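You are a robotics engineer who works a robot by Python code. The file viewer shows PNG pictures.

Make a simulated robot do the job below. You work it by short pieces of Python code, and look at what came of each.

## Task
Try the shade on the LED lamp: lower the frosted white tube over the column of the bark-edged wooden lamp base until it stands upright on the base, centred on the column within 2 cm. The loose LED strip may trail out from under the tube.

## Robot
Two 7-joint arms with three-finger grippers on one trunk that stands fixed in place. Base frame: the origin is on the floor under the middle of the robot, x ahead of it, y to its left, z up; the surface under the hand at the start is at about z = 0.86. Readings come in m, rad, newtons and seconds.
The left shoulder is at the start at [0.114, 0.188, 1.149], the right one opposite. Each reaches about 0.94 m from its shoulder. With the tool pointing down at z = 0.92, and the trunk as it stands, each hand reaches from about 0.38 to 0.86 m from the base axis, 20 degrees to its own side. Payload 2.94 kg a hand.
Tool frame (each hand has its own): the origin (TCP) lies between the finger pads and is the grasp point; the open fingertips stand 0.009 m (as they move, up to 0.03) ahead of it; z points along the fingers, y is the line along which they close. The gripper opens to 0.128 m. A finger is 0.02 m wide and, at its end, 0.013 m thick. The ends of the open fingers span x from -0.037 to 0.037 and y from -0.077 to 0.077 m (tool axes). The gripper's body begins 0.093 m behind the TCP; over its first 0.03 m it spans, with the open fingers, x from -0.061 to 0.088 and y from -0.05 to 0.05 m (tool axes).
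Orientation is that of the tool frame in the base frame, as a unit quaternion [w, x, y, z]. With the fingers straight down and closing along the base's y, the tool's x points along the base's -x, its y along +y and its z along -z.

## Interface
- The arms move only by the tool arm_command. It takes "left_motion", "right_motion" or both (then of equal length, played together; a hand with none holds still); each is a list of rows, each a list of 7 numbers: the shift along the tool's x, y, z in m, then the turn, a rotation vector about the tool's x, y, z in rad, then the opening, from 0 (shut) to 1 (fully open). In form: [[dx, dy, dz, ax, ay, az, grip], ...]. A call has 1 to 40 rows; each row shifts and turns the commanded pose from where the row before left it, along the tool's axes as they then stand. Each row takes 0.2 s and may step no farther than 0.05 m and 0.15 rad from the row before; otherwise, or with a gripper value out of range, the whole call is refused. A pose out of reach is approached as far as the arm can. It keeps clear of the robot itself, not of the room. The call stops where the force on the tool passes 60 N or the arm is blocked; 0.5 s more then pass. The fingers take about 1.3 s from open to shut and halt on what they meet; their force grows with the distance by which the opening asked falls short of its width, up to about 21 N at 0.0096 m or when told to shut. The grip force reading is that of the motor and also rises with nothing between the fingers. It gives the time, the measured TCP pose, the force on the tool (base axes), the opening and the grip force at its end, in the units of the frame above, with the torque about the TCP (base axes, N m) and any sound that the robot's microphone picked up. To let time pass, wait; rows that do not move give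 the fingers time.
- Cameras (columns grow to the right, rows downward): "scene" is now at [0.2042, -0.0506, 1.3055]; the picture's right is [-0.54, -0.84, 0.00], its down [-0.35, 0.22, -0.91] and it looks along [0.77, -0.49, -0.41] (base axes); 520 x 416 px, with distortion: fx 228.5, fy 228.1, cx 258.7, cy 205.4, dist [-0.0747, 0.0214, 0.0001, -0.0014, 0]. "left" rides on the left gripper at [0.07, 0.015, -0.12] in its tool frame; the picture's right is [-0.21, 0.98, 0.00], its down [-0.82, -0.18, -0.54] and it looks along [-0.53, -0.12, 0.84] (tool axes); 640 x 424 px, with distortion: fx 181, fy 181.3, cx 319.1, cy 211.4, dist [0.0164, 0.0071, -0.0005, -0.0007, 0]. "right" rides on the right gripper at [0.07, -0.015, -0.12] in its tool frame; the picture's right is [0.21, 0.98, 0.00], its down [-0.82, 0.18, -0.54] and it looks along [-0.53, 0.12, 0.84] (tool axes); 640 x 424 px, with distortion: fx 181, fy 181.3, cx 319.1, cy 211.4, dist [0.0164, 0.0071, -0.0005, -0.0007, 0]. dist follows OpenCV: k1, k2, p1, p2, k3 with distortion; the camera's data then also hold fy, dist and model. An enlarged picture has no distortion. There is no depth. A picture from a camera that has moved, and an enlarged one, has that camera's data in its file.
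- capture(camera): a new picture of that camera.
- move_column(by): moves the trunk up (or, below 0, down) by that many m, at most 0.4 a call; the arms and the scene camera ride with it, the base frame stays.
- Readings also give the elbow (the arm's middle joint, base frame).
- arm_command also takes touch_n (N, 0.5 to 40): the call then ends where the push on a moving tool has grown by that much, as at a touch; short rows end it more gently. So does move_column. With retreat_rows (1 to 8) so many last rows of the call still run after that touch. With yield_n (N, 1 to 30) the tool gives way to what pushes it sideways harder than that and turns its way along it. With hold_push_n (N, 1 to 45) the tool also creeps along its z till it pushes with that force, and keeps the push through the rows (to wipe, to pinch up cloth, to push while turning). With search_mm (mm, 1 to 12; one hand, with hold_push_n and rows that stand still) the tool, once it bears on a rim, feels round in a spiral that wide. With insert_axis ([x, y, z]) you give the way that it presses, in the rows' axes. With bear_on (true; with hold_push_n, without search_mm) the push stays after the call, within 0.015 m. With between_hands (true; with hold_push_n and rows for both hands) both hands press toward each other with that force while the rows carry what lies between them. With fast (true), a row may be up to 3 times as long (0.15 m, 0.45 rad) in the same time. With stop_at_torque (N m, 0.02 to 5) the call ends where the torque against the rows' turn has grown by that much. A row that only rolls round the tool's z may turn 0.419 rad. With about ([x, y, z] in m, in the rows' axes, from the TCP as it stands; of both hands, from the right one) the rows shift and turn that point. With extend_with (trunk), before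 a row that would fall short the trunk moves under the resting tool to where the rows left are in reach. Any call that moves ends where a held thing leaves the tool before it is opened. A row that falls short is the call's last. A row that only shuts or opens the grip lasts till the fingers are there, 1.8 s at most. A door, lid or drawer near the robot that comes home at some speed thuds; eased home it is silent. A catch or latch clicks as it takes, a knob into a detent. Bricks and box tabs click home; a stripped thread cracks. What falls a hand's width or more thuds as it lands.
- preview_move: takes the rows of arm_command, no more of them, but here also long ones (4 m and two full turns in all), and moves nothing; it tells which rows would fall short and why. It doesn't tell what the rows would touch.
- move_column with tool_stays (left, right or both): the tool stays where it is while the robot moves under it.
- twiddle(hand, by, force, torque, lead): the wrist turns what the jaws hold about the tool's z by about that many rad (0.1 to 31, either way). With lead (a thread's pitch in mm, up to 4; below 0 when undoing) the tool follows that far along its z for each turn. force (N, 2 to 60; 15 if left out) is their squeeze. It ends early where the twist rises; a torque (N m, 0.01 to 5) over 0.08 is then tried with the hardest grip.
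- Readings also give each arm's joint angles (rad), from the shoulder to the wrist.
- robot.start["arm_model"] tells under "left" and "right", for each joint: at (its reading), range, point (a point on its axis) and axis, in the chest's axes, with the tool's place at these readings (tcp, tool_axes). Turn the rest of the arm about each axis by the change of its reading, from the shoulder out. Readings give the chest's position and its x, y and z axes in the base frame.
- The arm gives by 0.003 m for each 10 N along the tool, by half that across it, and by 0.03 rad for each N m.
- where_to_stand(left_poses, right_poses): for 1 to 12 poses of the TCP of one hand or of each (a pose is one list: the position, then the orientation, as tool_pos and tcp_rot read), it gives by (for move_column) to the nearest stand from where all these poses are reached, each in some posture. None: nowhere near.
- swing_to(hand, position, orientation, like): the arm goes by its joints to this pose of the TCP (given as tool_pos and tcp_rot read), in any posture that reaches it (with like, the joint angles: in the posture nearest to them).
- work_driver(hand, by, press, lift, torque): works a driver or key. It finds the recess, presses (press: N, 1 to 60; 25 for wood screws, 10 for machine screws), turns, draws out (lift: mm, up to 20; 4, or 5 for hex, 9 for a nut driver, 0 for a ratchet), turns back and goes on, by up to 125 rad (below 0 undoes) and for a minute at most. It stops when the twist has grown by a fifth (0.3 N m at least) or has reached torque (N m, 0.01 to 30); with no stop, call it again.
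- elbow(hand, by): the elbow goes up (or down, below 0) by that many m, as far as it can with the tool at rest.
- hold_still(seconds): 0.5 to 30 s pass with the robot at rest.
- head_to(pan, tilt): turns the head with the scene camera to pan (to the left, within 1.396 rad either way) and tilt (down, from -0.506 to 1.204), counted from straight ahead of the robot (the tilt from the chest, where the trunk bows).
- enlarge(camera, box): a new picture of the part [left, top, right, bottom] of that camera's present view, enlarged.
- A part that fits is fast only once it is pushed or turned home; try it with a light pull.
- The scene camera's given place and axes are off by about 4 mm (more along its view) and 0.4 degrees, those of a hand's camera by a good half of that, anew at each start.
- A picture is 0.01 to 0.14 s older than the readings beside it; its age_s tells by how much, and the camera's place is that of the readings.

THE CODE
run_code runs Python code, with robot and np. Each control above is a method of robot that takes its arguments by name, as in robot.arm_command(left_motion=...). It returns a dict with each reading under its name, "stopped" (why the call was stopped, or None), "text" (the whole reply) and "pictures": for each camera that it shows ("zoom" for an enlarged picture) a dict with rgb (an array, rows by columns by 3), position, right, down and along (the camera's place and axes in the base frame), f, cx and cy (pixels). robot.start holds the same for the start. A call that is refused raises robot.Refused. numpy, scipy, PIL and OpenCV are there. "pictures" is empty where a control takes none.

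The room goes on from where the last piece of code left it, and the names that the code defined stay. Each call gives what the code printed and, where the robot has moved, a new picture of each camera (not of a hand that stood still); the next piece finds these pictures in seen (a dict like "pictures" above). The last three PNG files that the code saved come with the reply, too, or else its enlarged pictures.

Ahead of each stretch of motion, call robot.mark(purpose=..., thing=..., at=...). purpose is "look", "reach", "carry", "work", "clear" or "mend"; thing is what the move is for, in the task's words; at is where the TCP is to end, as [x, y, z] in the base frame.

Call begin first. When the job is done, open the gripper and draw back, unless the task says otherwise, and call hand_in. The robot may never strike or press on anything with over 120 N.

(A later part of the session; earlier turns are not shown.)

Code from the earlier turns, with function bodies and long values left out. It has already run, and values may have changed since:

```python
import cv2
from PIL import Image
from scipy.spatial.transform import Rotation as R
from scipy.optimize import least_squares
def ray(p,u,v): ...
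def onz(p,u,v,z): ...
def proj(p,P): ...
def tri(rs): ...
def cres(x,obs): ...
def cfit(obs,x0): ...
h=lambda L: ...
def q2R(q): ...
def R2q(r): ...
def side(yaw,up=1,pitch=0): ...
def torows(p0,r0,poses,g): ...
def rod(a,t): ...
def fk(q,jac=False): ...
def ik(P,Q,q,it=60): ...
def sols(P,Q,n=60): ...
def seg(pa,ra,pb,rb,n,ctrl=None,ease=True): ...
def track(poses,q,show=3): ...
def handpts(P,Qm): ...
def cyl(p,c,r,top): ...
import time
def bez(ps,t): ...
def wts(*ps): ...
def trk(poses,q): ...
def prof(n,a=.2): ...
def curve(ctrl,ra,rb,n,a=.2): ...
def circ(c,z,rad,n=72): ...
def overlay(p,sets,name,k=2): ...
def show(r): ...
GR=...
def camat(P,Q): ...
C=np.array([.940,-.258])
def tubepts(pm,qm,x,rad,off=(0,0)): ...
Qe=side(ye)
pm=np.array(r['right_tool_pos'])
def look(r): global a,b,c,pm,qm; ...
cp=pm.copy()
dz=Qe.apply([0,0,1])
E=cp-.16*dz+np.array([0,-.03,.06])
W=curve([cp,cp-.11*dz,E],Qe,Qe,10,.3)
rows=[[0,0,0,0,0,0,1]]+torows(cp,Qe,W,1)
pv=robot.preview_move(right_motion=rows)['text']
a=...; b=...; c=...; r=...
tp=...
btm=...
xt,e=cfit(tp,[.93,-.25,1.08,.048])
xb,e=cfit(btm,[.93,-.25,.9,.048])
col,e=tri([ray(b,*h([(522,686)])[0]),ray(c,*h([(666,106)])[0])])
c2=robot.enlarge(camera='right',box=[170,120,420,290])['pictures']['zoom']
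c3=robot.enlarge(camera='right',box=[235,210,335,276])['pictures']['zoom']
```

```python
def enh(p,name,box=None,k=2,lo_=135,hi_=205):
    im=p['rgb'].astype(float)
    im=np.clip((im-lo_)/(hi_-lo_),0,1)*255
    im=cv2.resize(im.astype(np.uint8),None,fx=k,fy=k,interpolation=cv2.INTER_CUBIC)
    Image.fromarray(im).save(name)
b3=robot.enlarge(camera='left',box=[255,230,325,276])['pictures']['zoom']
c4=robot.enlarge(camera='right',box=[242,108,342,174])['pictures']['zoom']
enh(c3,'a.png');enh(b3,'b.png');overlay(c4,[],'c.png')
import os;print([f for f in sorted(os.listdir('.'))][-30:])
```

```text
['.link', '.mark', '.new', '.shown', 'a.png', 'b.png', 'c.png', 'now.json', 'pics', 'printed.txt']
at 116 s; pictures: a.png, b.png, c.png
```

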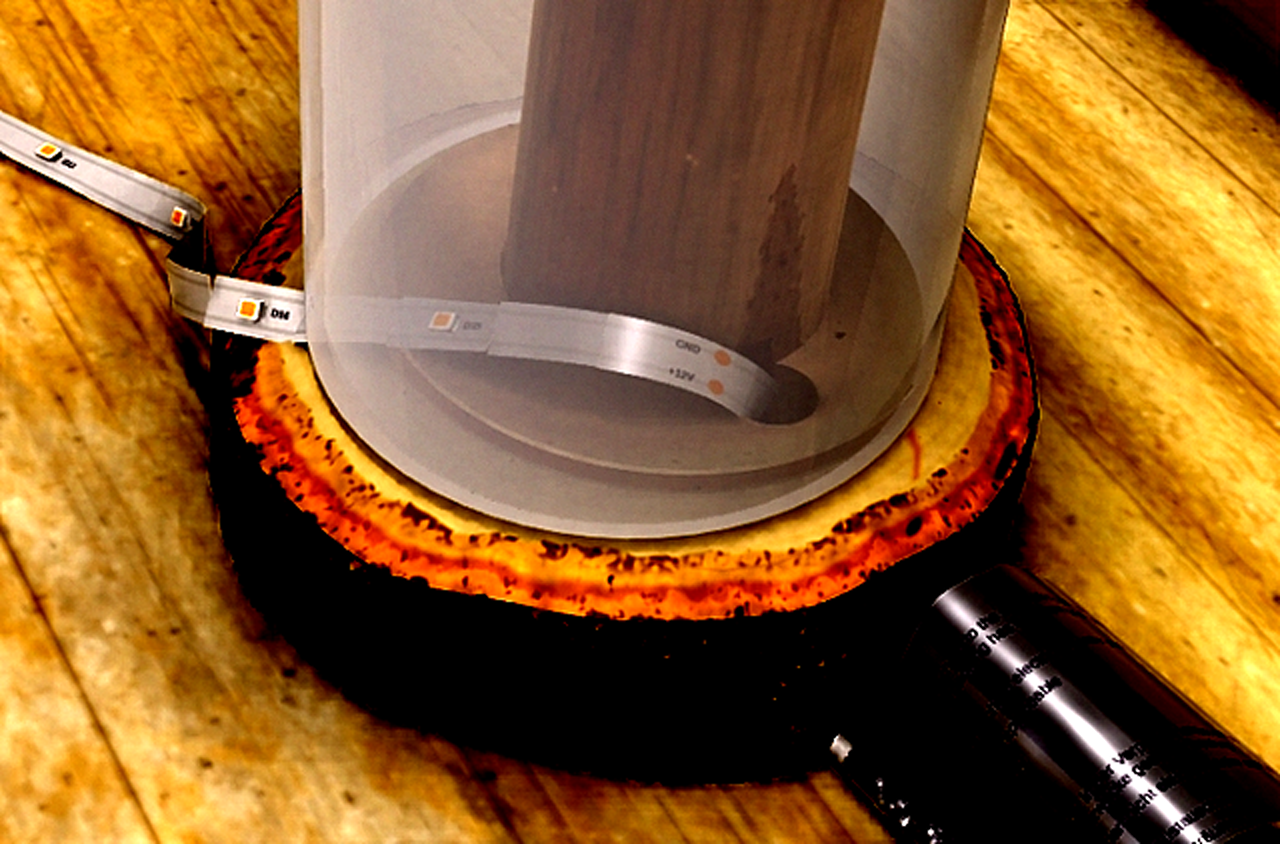

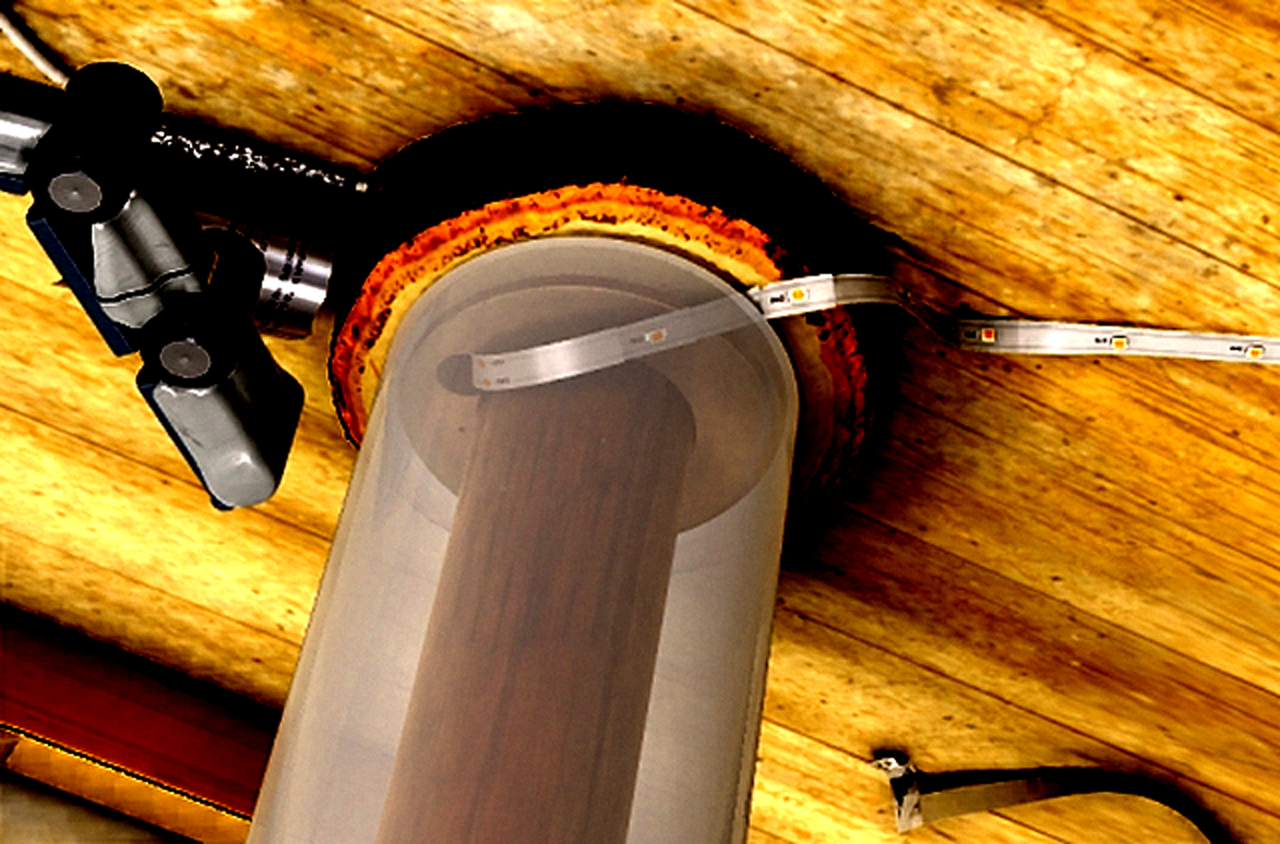

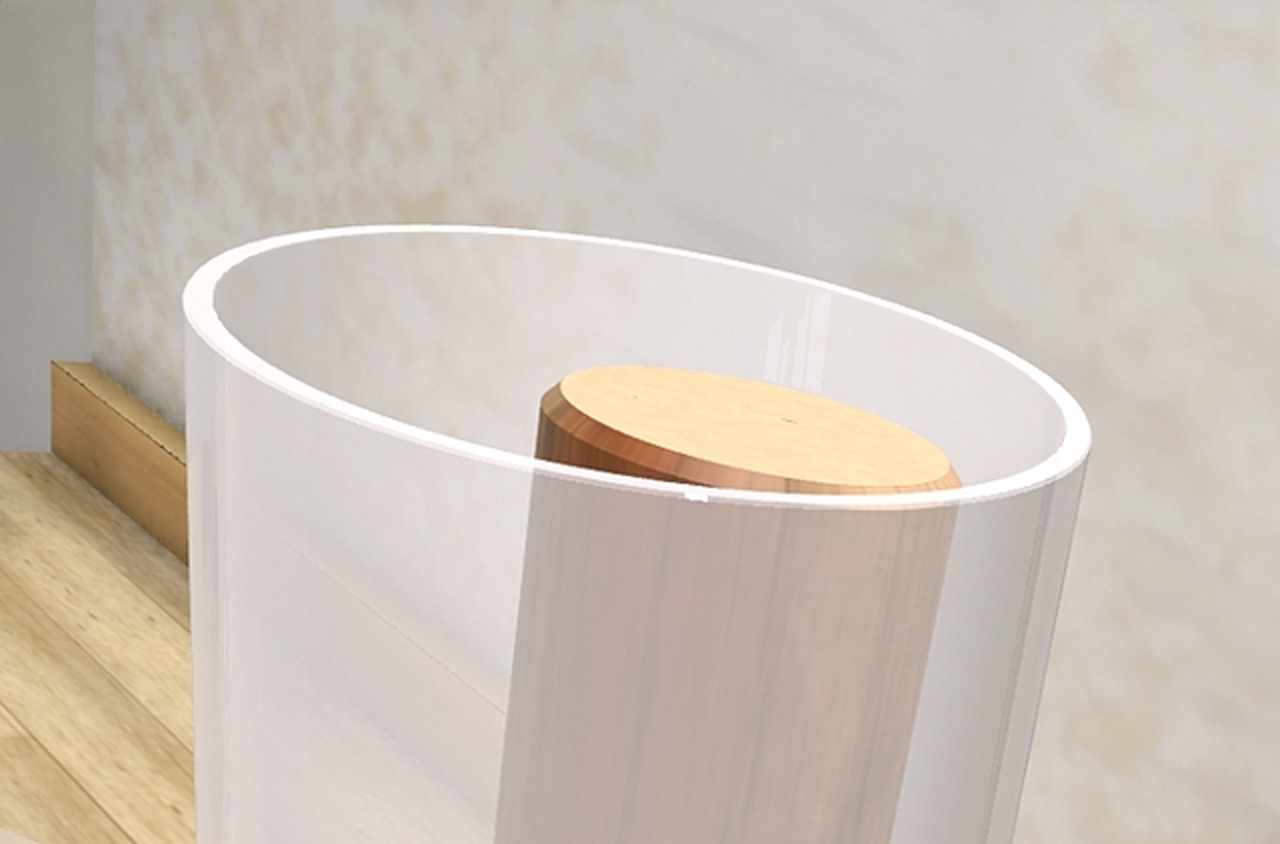

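```python
def ring(cen,n,rad,N=720):
    n=n/np.linalg.norm(n);e1=np.cross([0,1,0],n);e1/=np.linalg.norm(e1);e2=np.cross(n,e1)
    t=np.linspace(0,2*np.pi,N,endpoint=False);return cen+rad*(np.outer(np.cos(t),e1)+np.outer(np.sin(t),e2))
def rres(p,pts,cen,n,rad):
    uv=proj(p,ring(cen,n,rad));out=[];m=uv.mean(0)
    sc=np.dot(cen-p['position'],p['along'])/p['f']*1000
    for q in np.array(pts):
        i=np.argmin(np.linalg.norm(uv-q,axis=1));t=uv[(i+1)%len(uv)]-uv[i-1];nn=np.array([t[1],-t[0]])/np.linalg.norm(t)
        if nn@(uv[i]-m)<0: nn=-nn
        out.append(nn@(q-uv[i])*sc)
    return out
TO=[(c4,h([(182,298),(215,255),(300,231),(440,224),(600,236),(760,265),(920,310),(1040,367),(1091,435),(1050,483),(960,507),(860,510),(700,499),(530,472),(380,431),(260,381)])),tp[0]]
TI=[(c4,h([(213,302),(250,259),(440,233),(760,274),(1020,371),(1063,432),(1010,478),(860,497),(530,460),(300,385)]))]
BO=[(c3,h([(310,345),(335,412),(400,476),(500,521),(620,539),(740,526),(850,476),(915,410)])),(b3,h([(400,325),(440,281),(500,248),(590,235),(670,249),(735,282),(782,340),(797,390)]))]
BI=[(c3,h([(335,250),(375,200),(430,160),(515,123),(852,188),(895,240),(920,300),(620,524),(500,505),(740,511),(850,460)])),(b3,h([(402,430),(425,470),(457,496),(680,534),(730,511),(765,475),(782,430)]))]
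CO=[(c3,h([(405,355),(450,402),(520,443),(600,466),(680,474),(760,468),(830,447),(880,412),(912,365)])),(b3,h([(440,322),(490,296),(560,285),(620,291),(660,304),(740,360),(768,415)]))]
CT=[(c4,h([(560,386),(590,369),(650,365),(750,378),(850,405),(920,440),(948,468),(920,484),(850,486),(760,471),(660,445),(590,415)])),(b,h([(447,682),(470,651),(520,641),(570,656),(596,693),(575,722),(525,731),(475,714)]))]
Z=np.array([0,0,1.])
def tres(x):
    cb=x[:3];n=np.array([x[3],x[4],1]);n=n/np.linalg.norm(n);Ro,Ri,Ht=x[5:8];o=[]
    for L,cen,rad in ((TO,cb+Ht*n,Ro),(TI,cb+Ht*n,Ri),(BO,cb,Ro),(BI,cb,Ri)):
        for p,pts in L:o+=rres(p,pts,cen,n,rad)
    return np.array(o)
s=least_squares(tres,[.934,-.255,.897,-.06,.02,.0487,.0457,.185],x_scale=[1,1,1,5,5,1,1,1],diff_step=1e-4);TX=s.x
print('tube',s.x,np.std(s.fun),'tilt',np.degrees(np.hypot(*s.x[3:5])))
def bres(x):
    o=[]
    for p,pts in CO:o+=rres(p,pts,np.array([x[0],x[1],x[2]]),Z,x[3])
    return np.array(o)
s=least_squares(bres,[.94,-.258,.9,.0437],diff_step=1e-4);print('collar',s.x,np.std(s.fun));CX=s.x
s=least_squares(lambda x:np.array(sum([rres(p,pts,x[:3],Z,x[3]) for p,pts in CT],[])),[.94,-.258,1.076,.0235],diff_step=1e-4);print('coltop',s.x,np.std(s.fun))
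print('collar foot',[(z,np.round(rres(c3,h([(680,490),(600,482),(760,484)]),np.array([CX[0],CX[1],CX[2]-z]),Z,CX[3]),2)) for z in (.003,.004,.005)])
```

```text
tube [ 0.9353 -0.2557  0.8989 -0.068   0.0317  0.0478  0.0454  0.1861] 0.4288954762066438 tilt 4.301322173494426
collar [ 0.9396 -0.259   0.9007  0.0425] 0.5835844680568605
coltop [ 0.9417 -0.259   1.0757  0.0229] 0.2594789732559051
collar foot [(0.003, array([0.47, 0.43, 0.76])), (0.004, array([-0.32, -0.37,  0.03])), (0.005, array([-1.11, -1.17, -0.7 ]))]
at 116 s; pictures: none, as the robot has not moved
```

```python
def adj(p,x):
    if abs(p['position'][1]+.0)>.1: return p
    q=dict(p);Dq=R.from_rotvec(x[:3])
    for k in ('right','down','along'): q[k]=Dq.apply(p[k])
    q['position']=p['position']+x[3:6];return q
def jres(x):
    cb=x[:3];n=np.array([x[3],x[4],1]);n=n/np.linalg.norm(n);Ro,Ri,Ht=x[5:8];cc=x[8:11];rc,zt,rt=x[11:14];ax=np.array([x[20],x[21],1]);o=[]
    for L,cen,nn,rad in ((TO,cb+Ht*n,n,Ro),(TI,cb+Ht*n,n,Ri),(BO,cb,n,Ro),(BI,cb,n,Ri),(CO,cc,ax,rc),(CT,cc+zt*ax,ax,rt)):
        for p,pts in L:o+=[v/.25 for v in rres(adj(p,x[14:20]),pts,cen,nn,rad)]
    o+=list(x[14:17]/.005)+list(x[17:20]/.003)+list(x[20:22]/.005)+[(Ro-.0485)/.0004]
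    return np.array(o)
x0=np.r_[TX,.9405,-.259,.9,.043,.175,.0229,np.zeros(8)]
def numfit(f,x0,st=2e-5,it=8):
    x=x0.copy()
    for k in range(it):
        f0=f(x);J=np.stack([(f(x+st*e)-f0)/st for e in np.eye(len(x))],1);x=x-np.linalg.lstsq(J,f0,rcond=None)[0]
    return x,np.sqrt(np.diag(np.linalg.inv(J.T@J))),np.std(f(x))
JX,sd,e=numfit(jres,x0,it=5);print(JX,sd,e,sep='\n');print('bottom-collar',JX[:3]-JX[8:11])
print(sorted(os.listdir('pics'))[-40:])
```

```text
[ 0.9341 -0.2558  0.8995 -0.0666  0.0314  0.0478  0.0451  0.1857  0.9387
 -0.2589  0.9005  0.0423  0.1754  0.023   0.0007  0.0042 -0.0005  0.0008
 -0.0001  0.0023  0.0084 -0.0008]
[0.0014 0.0003 0.0012 0.0012 0.0007 0.0002 0.0002 0.001  0.0015 0.0003
 0.0013 0.0003 0.001  0.0002 0.0012 0.0013 0.0037 0.0018 0.0022 0.0017
 0.0024 0.0011]
1.175562942945409
bottom-collar [-0.0046  0.0031 -0.001 ]
['194_zoom.json', '194_zoom.png', '195_left.json', '195_left.png', '195_right.json', '195_right.png', '195_scene.json', '195_scene.png', '198_zoom.json', '198_zoom.png', '199_zoom.json', '199_zoom.png', '200_zoom.json', '200_zoom.png', '201_left.json', '201_left.png', '201_right.json', '201_right.png', '201_scene.json', '201_scene.png', '204_zoom.json', '204_zoom.png', '205_zoom.json', '205_zoom.png', '206_zoom.json', '206_zoom.png', '207_left.json', '207_left.png', '207_right.json', '207_right.png', '207_scene.json', '207_scene.png', '208_zoom.json', '208_zoom.png', '209_zoom.json', '209_zoom.png', '210_zoom.json', '210_zoom.png', '211_zoom.json', '211_zoom.png']
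at 116 s; pictures: none, as the robot has not moved
```

```python
import json
def load(n):
    j=json.load(open(f'pics/{n}_zoom.json'));p={k:(np.array(v) if isinstance(v,list) else v) for k,v in j.items()};p['rgb']=np.array(Image.open(f'pics/{n}_zoom.png').convert('RGB'));return p
pa,pb,pc=load(204),load(205),load(206);print({k:v for k,v in pb.items() if k!='rgb'})
def crop(p,box,k):
    q=dict(p);l,t,rr,bb_=box;q['rgb']=cv2.resize(p['rgb'][t:bb_,l:rr],None,fx=k,fy=k,interpolation=cv2.INTER_CUBIC);q['f']=p['f']*k;q['cx']=(p['cx']-l+.5)*k-.5;q['cy']=(p['cy']-t+.5)*k-.5;return q
pb2=crop(pb,(220,60,430,210),3);enh(pb2,'a.png',lo_=130,hi_=215)
pa2=crop(pa,(130,220,310,350),3);enh(pa2,'b.png',lo_=100,hi_=185)
enh(pc,'c.png',lo_=170,hi_=240)
```

```text
{'position': array([ 0.4182, -0.0029,  1.4554]), 'right': array([ 0.2164,  0.9763, -0.0002]), 'down': array([ 0.8218, -0.1821,  0.5399]), 'along': array([ 0.527 , -0.117 , -0.8418]), 'f': 999.0, 'cx': 479.3, 'cy': -91.1, 'age_s': 0.022}
at 116 s; pictures: a.png, b.png, c.png
```

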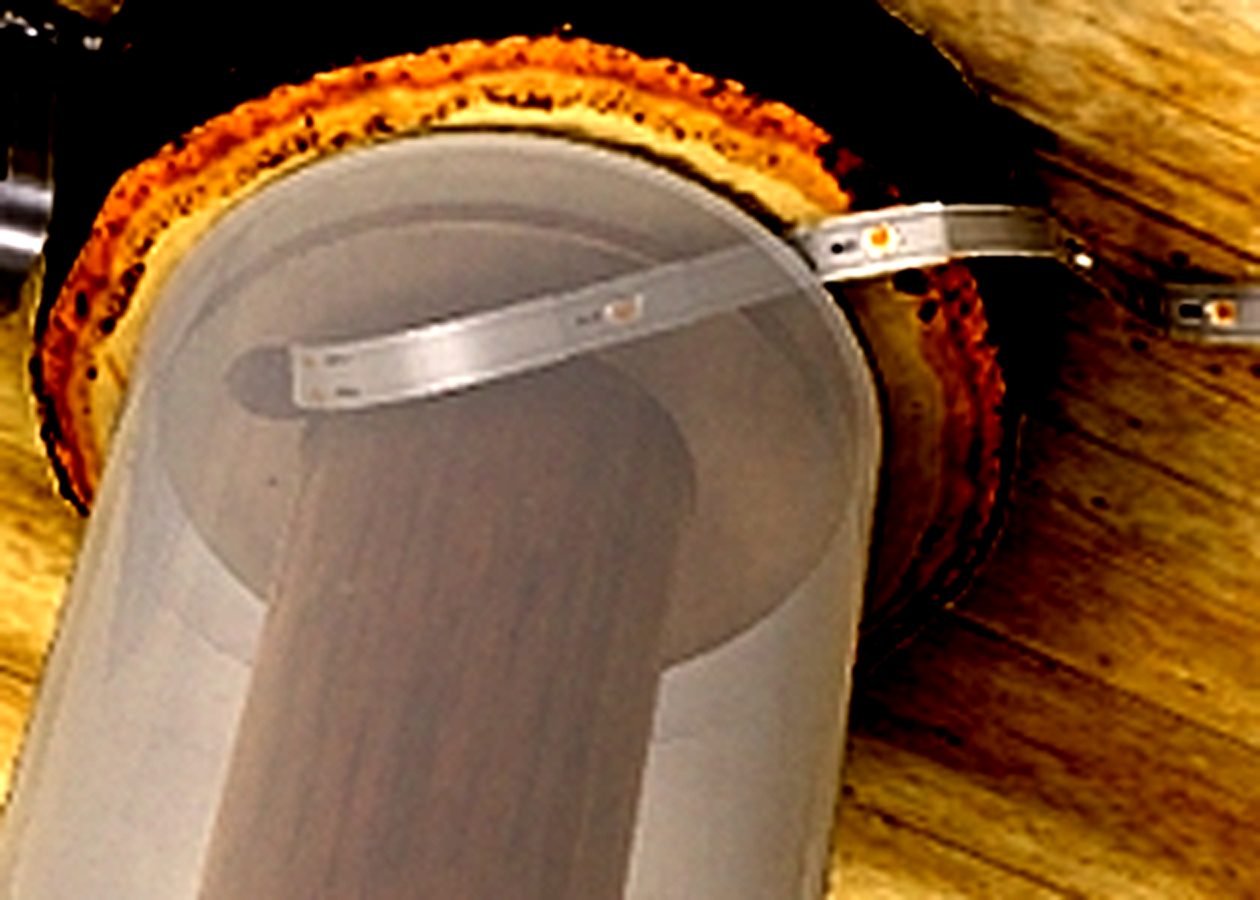

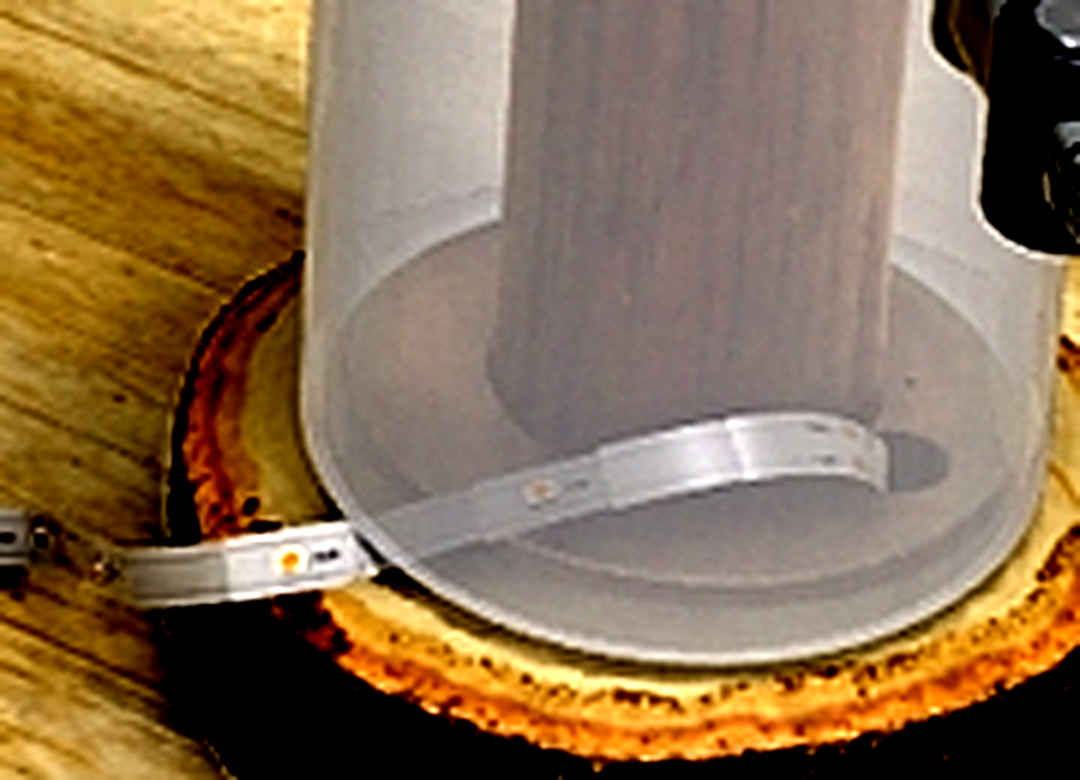

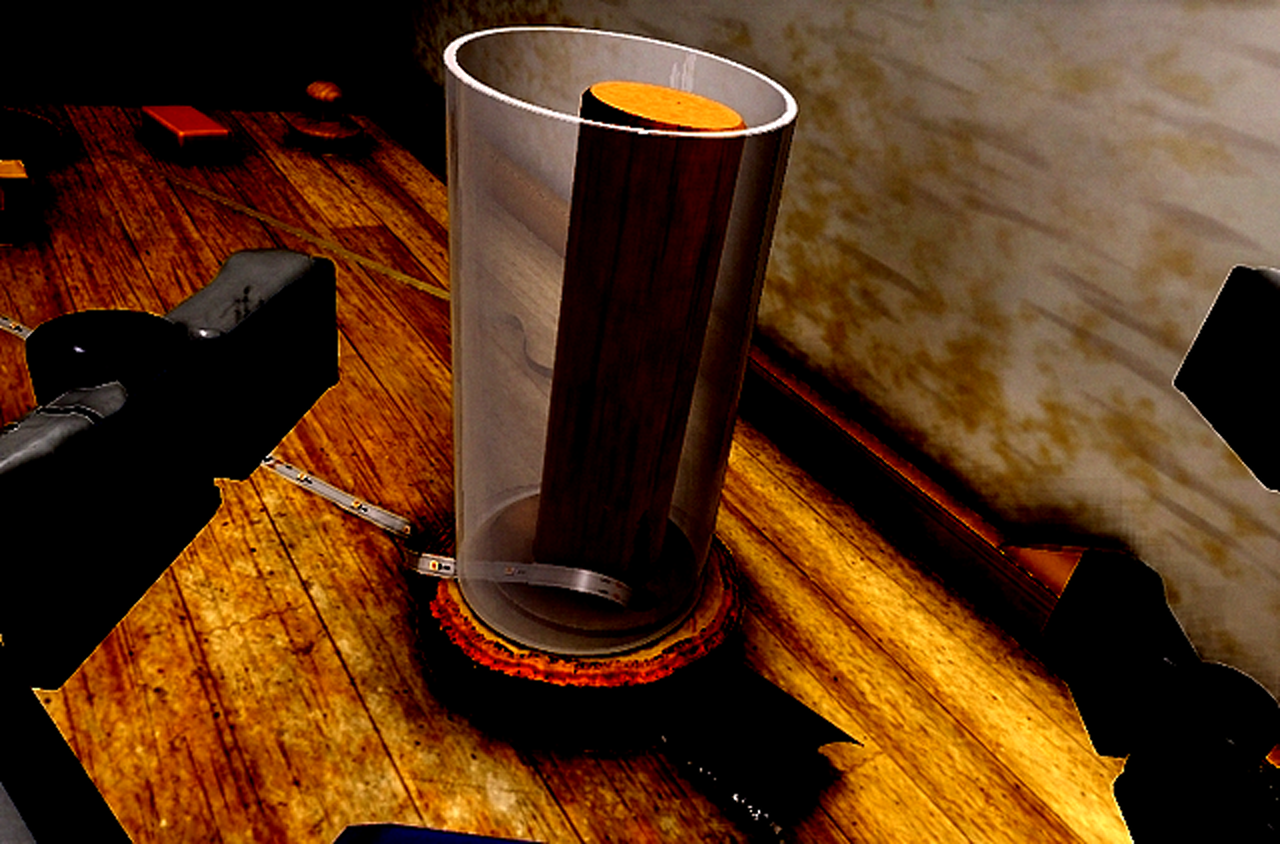

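```python
pa,pb,pc=load(198),load(199),load(200)
pb2=crop(pb,(220,60,430,210),3);enh(pb2,'a.png',lo_=130,hi_=215)
pa2=crop(pa,(130,220,310,350),3);enh(pa2,'b.png',lo_=100,hi_=185)
enh(pc,'c.png',lo_=170,hi_=240)
```

```text
at 116 s; pictures: a.png, b.png, c.png
```

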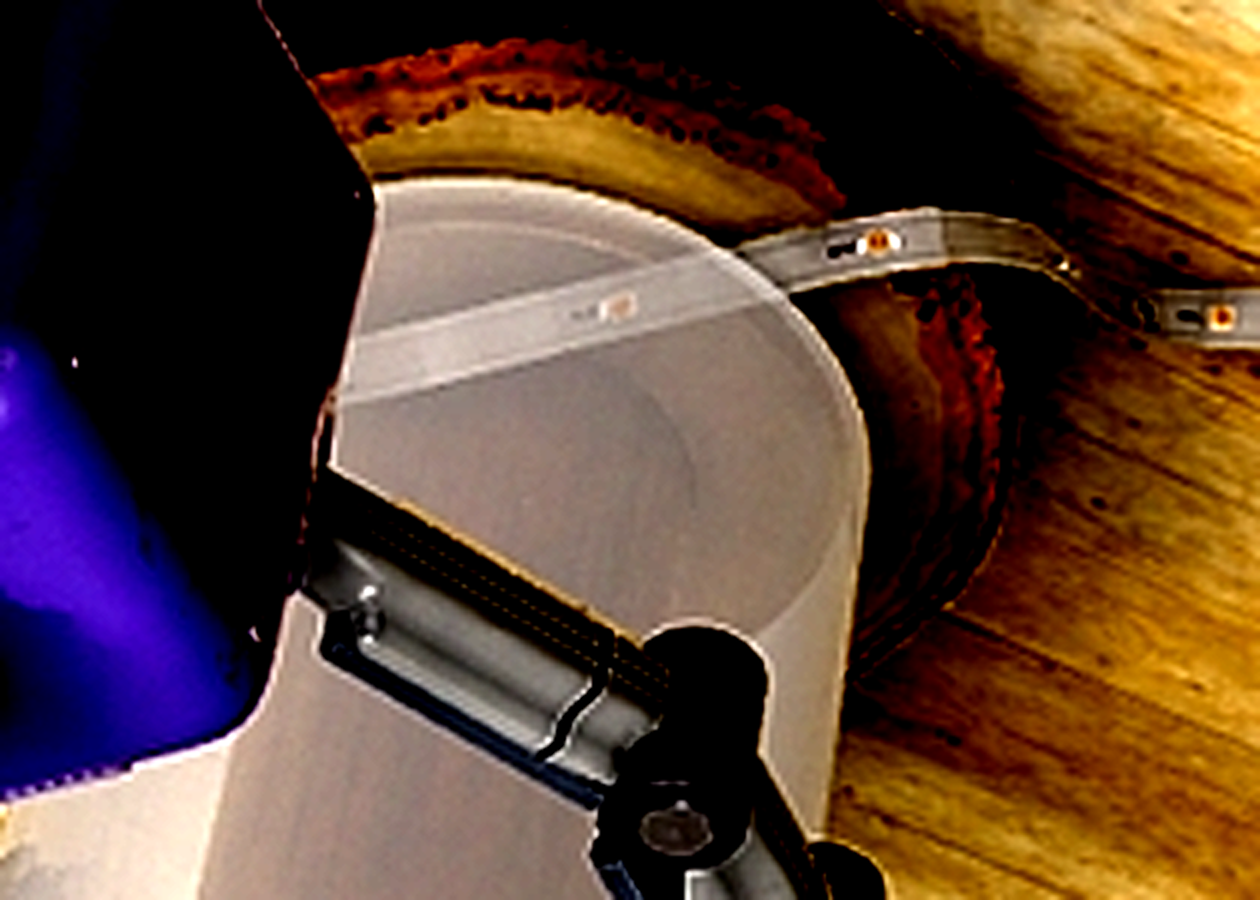

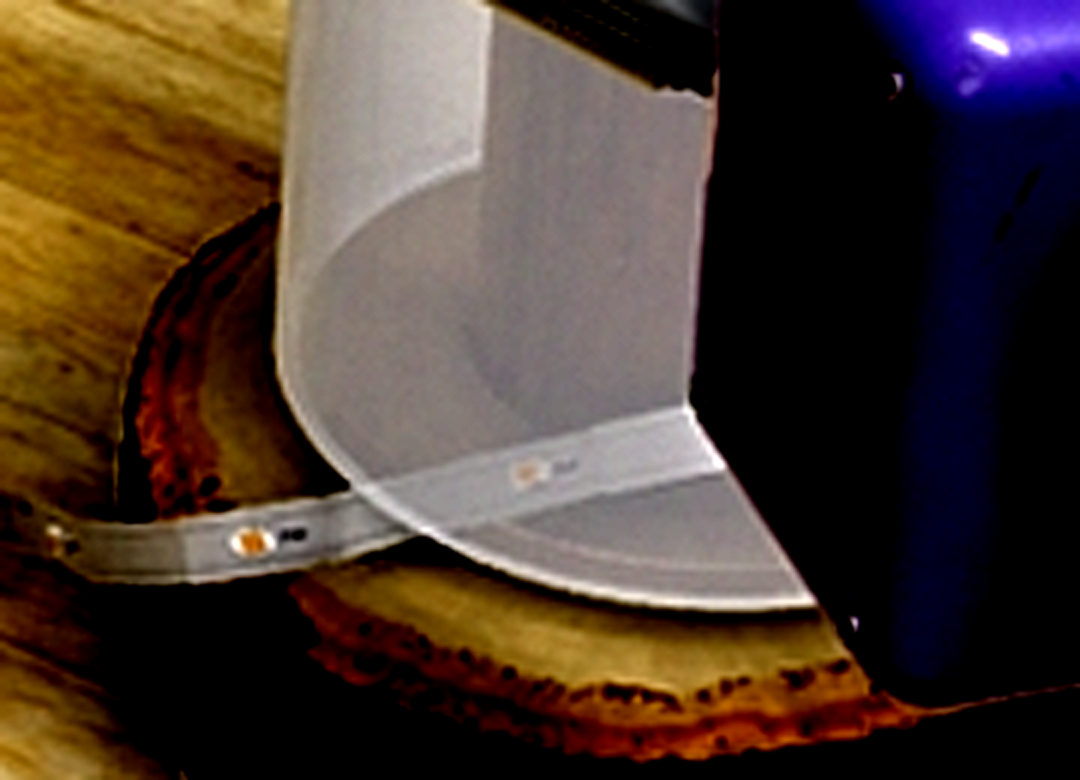

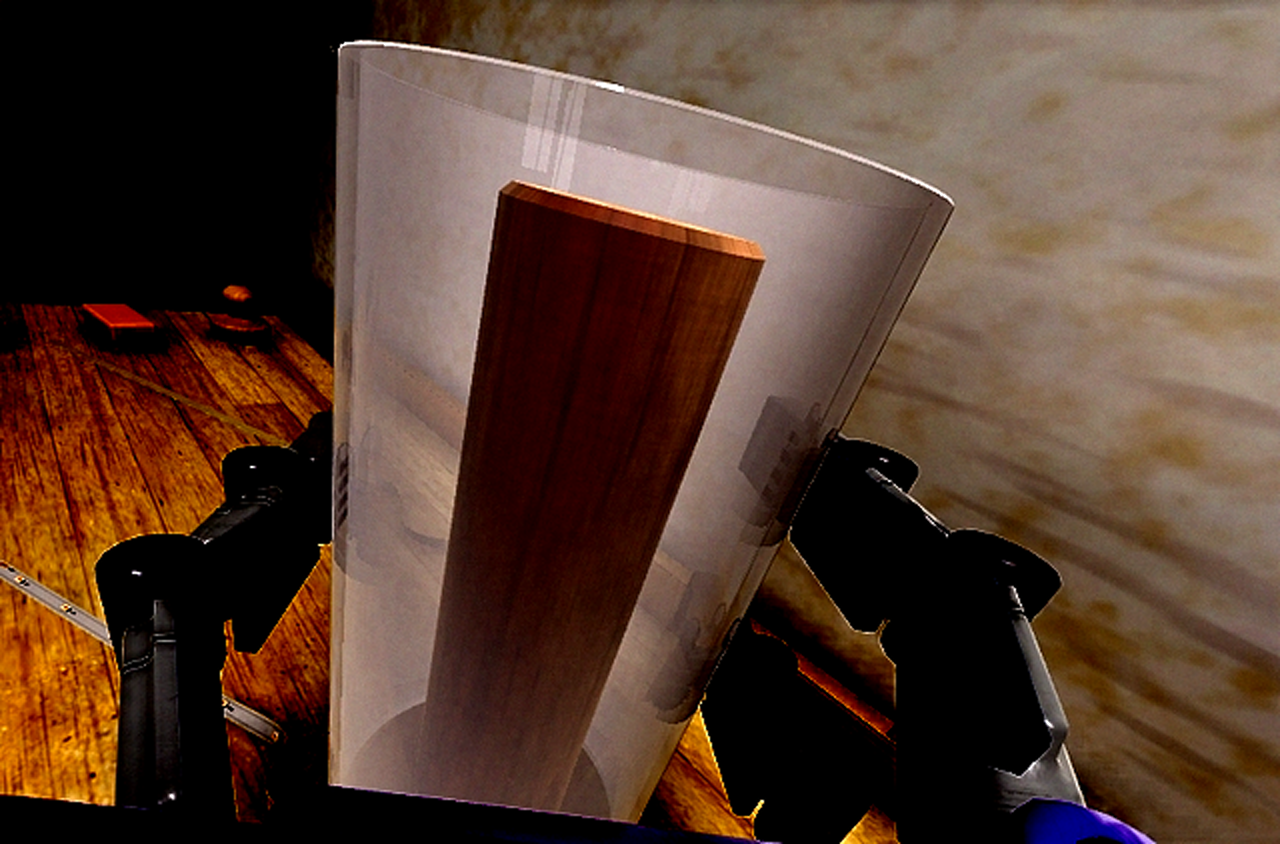

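```python
po=h([(380,180),(450,175),(550,181),(650,211),(730,251),(800,305),(850,380),(870,460)]);pi_=h([(838,520),(815,575),(780,615)])
pcol=h([(420,222),(500,221),(580,236),(640,260),(300,252),(250,285),(780,380),(810,440)])
pq=adj(pb2,JX[14:20]);print('collar res',np.round(rres(pq,pcol,JX[8:11],Z,JX[11]),2))
for dzz in (-.004,-.002,0,.001):
    f=lambda x:np.array(rres(pq,po,np.array([x[0],x[1],JX[10]+dzz]),Z,JX[5])+rres(pq,pi_,np.array([x[0],x[1],JX[10]+dzz]),Z,JX[6]))
    x,sd,e=numfit(f,JX[8:10].copy(),it=4);print(dzz,x-JX[8:10],e)
# hand camera: tube rims and column top, in one picture
hTO=h([(338,48),(360,41),(450,48),(560,71),(680,101),(800,137),(900,172),(953,203)])
hTI=h([(450,103),(610,149),(750,184),(850,202)])
hBI=h([(360,748),(390,718),(422,702),(583,748),(600,780),(608,812)])
def f(x):
    n=np.array([x[3],x[4],1]);n/=np.linalg.norm(n);cb=x[:3];ct=cb+JX[7]*n
    return np.array(rres(pc,hTO,ct,n,JX[5])+rres(pc,hTI,ct,n,JX[6])+rres(pc,hBI,cb,n,JX[6]))
x,sd,e=numfit(f,np.array([.94,-.258,.901,0,0]));print('tube in hand cam',x,sd,e,'top',x[:3]+JX[7]*np.array([x[3],x[4],1]));HX=x
o1,d1=ray(pc,*h([(513,181)])[0]);o2,d2=ray(pc,*h([(755,243)])[0])
ang=np.arccos(d1@d2)/2;m=(d1+d2)/np.linalg.norm(d1+d2);print('col top',o1+m*JX[13]/np.sin(ang))
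print(pc['position'])
```

```text
collar res [ 0.07  0.12 -0.08 -0.53  0.2  -0.27 -1.65 -1.3 ]
-0.004 [ 0.0014 -0.0005] 0.19687390802505622
-0.002 [-0.0003  0.0002] 0.17925552119022878
0 [-0.0021  0.0009] 0.17081482384150792
0.001 [-0.003   0.0013] 0.1705746250977425
tube in hand cam [ 0.9389 -0.2586  0.9015 -0.      0.0019] [0.0008 0.0005 0.0002 0.0061 0.0041] 0.2237405608771251 top [ 0.9389 -0.2582  1.0871]
col top [ 0.9457 -0.2598  1.0765]
[ 0.82   -0.2579  1.0784]
at 116 s; pictures: none, as the robot has not moved
```

```python
cp=E-np.array([.0013,.0006,0]);cq=Qe
nt=np.array([-.071,.032,1]);nt/=np.linalg.norm(nt)
def tiltR(n):
    ax=np.cross(Z,n);return R.from_rotvec(ax/np.linalg.norm(ax)*np.arcsin(np.linalg.norm(ax)))
Qt=tiltR(nt)*Qe
cb=np.array([.9370,-.2563,.8985]);G2=cb+.108*nt
W=curve([cp,G2-.11*Qt.apply([0,0,1]),G2],cq,Qt,11,.3)
print([round(cyl(handpts(P,Q.as_matrix()),G2[:2],.049,1.087),3) for P,Q in W])
rows=torows(cp,cq,W,1);pv=robot.preview_move(right_motion=rows)['text'];print(pv,G2)
if 'every row' in pv:
    robot.mark(purpose='mend',thing='frosted white tube',at=[.942,-.259,1.004])
    r=robot.arm_command(right_motion=rows);show(r);cp,cq=W[-1]
    if r['stopped'] is None and np.linalg.norm(np.array(r['right_tool_pos'])-G2)<.004:
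        r=robot.arm_command(right_motion=[[0,0,0,0,0,0,.8],[0,0,0,0,0,0,GR],[0,0,0,0,0,0,GR]]);show(r)
    look(r)
    pb2=crop(b,(220,60,430,210),3);enh(pb2,'a.png',lo_=130,hi_=215);overlay(b,[],'b.png');enh(c,'c.png',lo_=170,hi_=240)
```

```text
[np.float64(0.094), np.float64(0.089), np.float64(0.081), np.float64(0.068), np.float64(0.055), np.float64(0.04), np.float64(0.027), np.float64(0.017), np.float64(0.013), np.float64(0.014), np.float64(0.014)]
every row is in reach [ 0.9294 -0.2529  1.0062]
None {'right_tool_pos': [0.9294, -0.2527, 1.0051], 'right_tcp_rot': [-0.031, 0.681, 0.055, 0.73], 'right_ft_force': [-0.1, -0.3, 0.6], 'right_moment': [0.0, -0.01, 0.01], 'right_width': 0.1275, 'right_finger_force': 0.1, 'right_joint angles': [1.21, 0.3, 0.379, 0.534, -0.892, 0.342, -2.309], 'right_elbow': [0.3719, -0.2356, 1.0755], "right joints allow a turn about the tool's z of": [6.109, -0.698], 'chest position': [0.0296, 0.0002, 1.2806]}
None {'right_tool_pos': [0.9294, -0.2531, 1.0052], 'right_tcp_rot': [-0.03, 0.68, 0.054, 0.73], 'right_ft_force': [-0.1, 0.1, 0.5], 'right_mean force': [0.05, -0.14, 0.08], 'right_moment': [-0.07, 0.02, 0.04], 'right_width': 0.0949, 'right_finger_force': 12.7, 'right_joint angles': [1.21, 0.3, 0.379, 0.534, -0.89, 0.344, -2.309], 'right_elbow': [0.3702, -0.2356, 1.0698], "right joints allow a turn about the tool's z of": [6.109, -0.698], 'chest position': [0.0296, 0.0002, 1.2806]}
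[-0.0726  0.0297  0.9969]
at 123 s; pictures: scene, right, a.png, b.png, c.png
```

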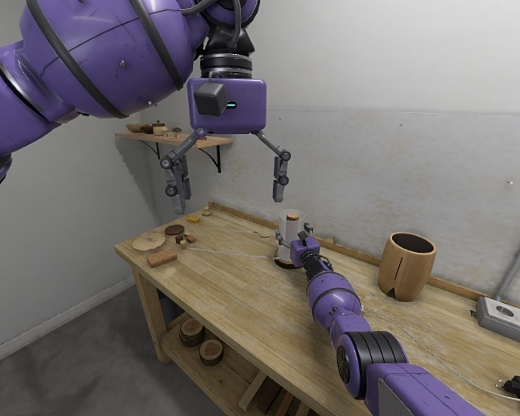

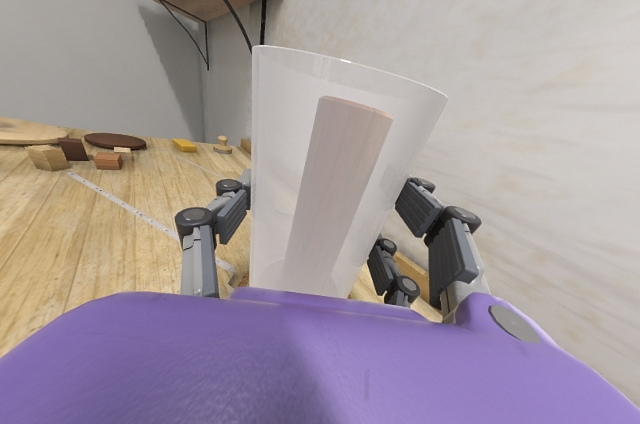

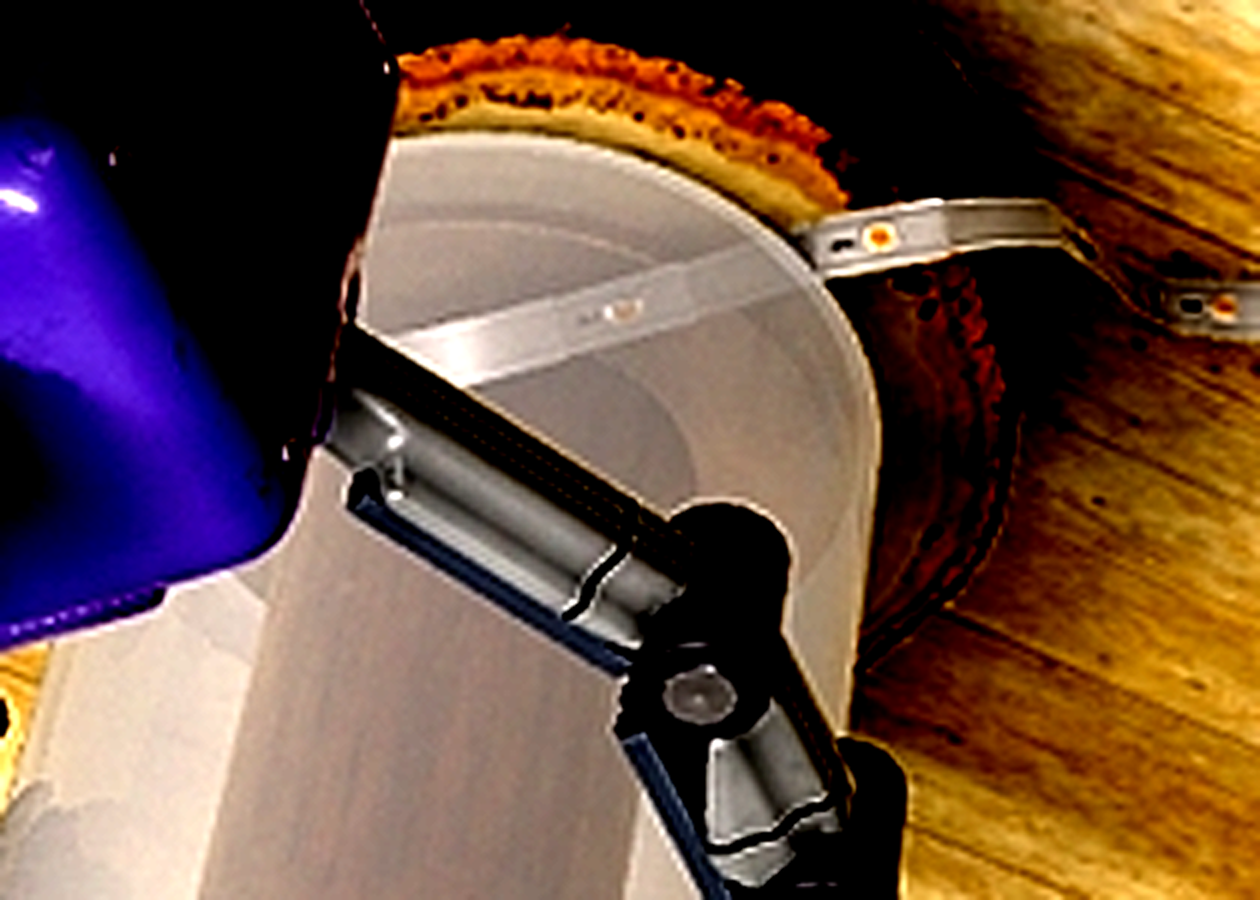

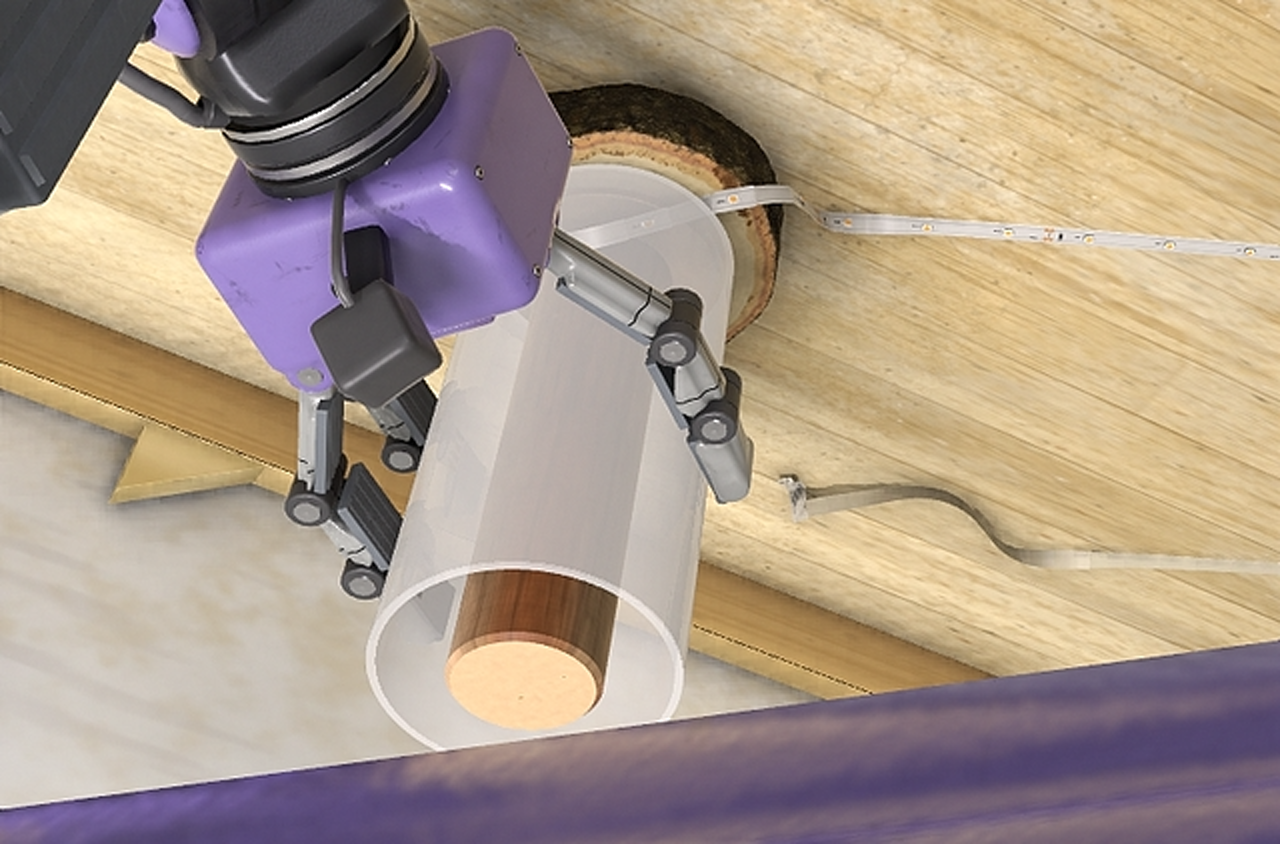

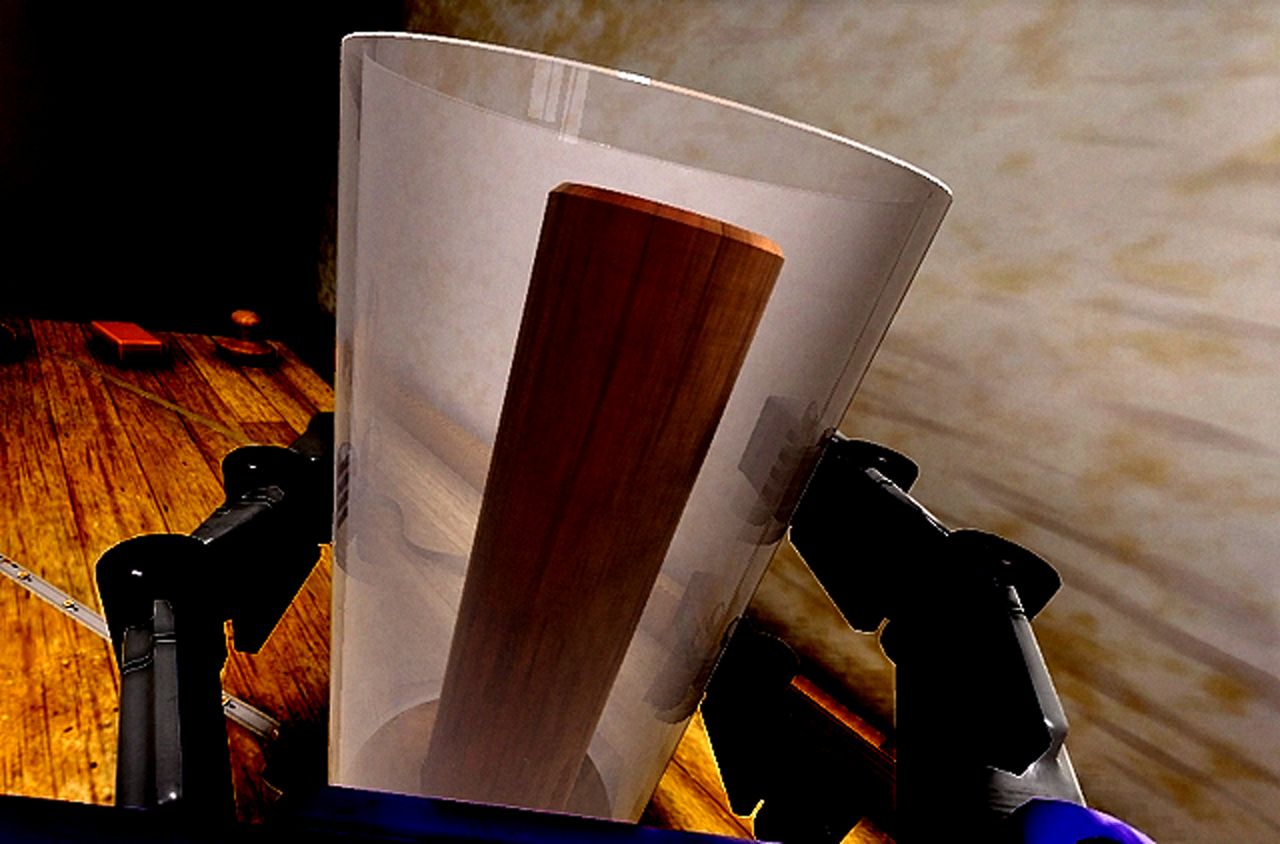

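```python
P1=np.array([.9427,-.2597,1.0105])
W=curve([cp,cp+[.004,-.002,.006],P1],cq,Qe,5,.4)
r=robot.arm_command(right_motion=torows(cp,cq,W,GR));show(r);cp,cq=W[-1]
look(r)
pb2=crop(b,(220,60,430,210),3);enh(pb2,'a.png',lo_=130,hi_=215);overlay(b,[],'b.png');enh(c,'c.png',lo_=170,hi_=240)
```

```text
None {'right_tool_pos': [0.9432, -0.2598, 1.0091], 'right_tcp_rot': [-0.044, 0.707, 0.04, 0.705], 'right_ft_force': [0.6, 0.3, -1.5], 'right_moment': [0.02, 0.0, -0.03], 'right_width': 0.0949, 'right_finger_force': 12.6, 'right_joint angles': [1.258, 0.356, 0.262, 0.475, -0.916, 0.281, -2.133], 'right_elbow': [0.3818, -0.2454, 1.0905], "right joints allow a turn about the tool's z of": [6.109, -0.873], 'chest position': [0.0298, 0.0001, 1.2806]}
[ 0.0032 -0.0055  1.    ]
at 128 s; pictures: scene, right, a.png, b.png, c.png
```

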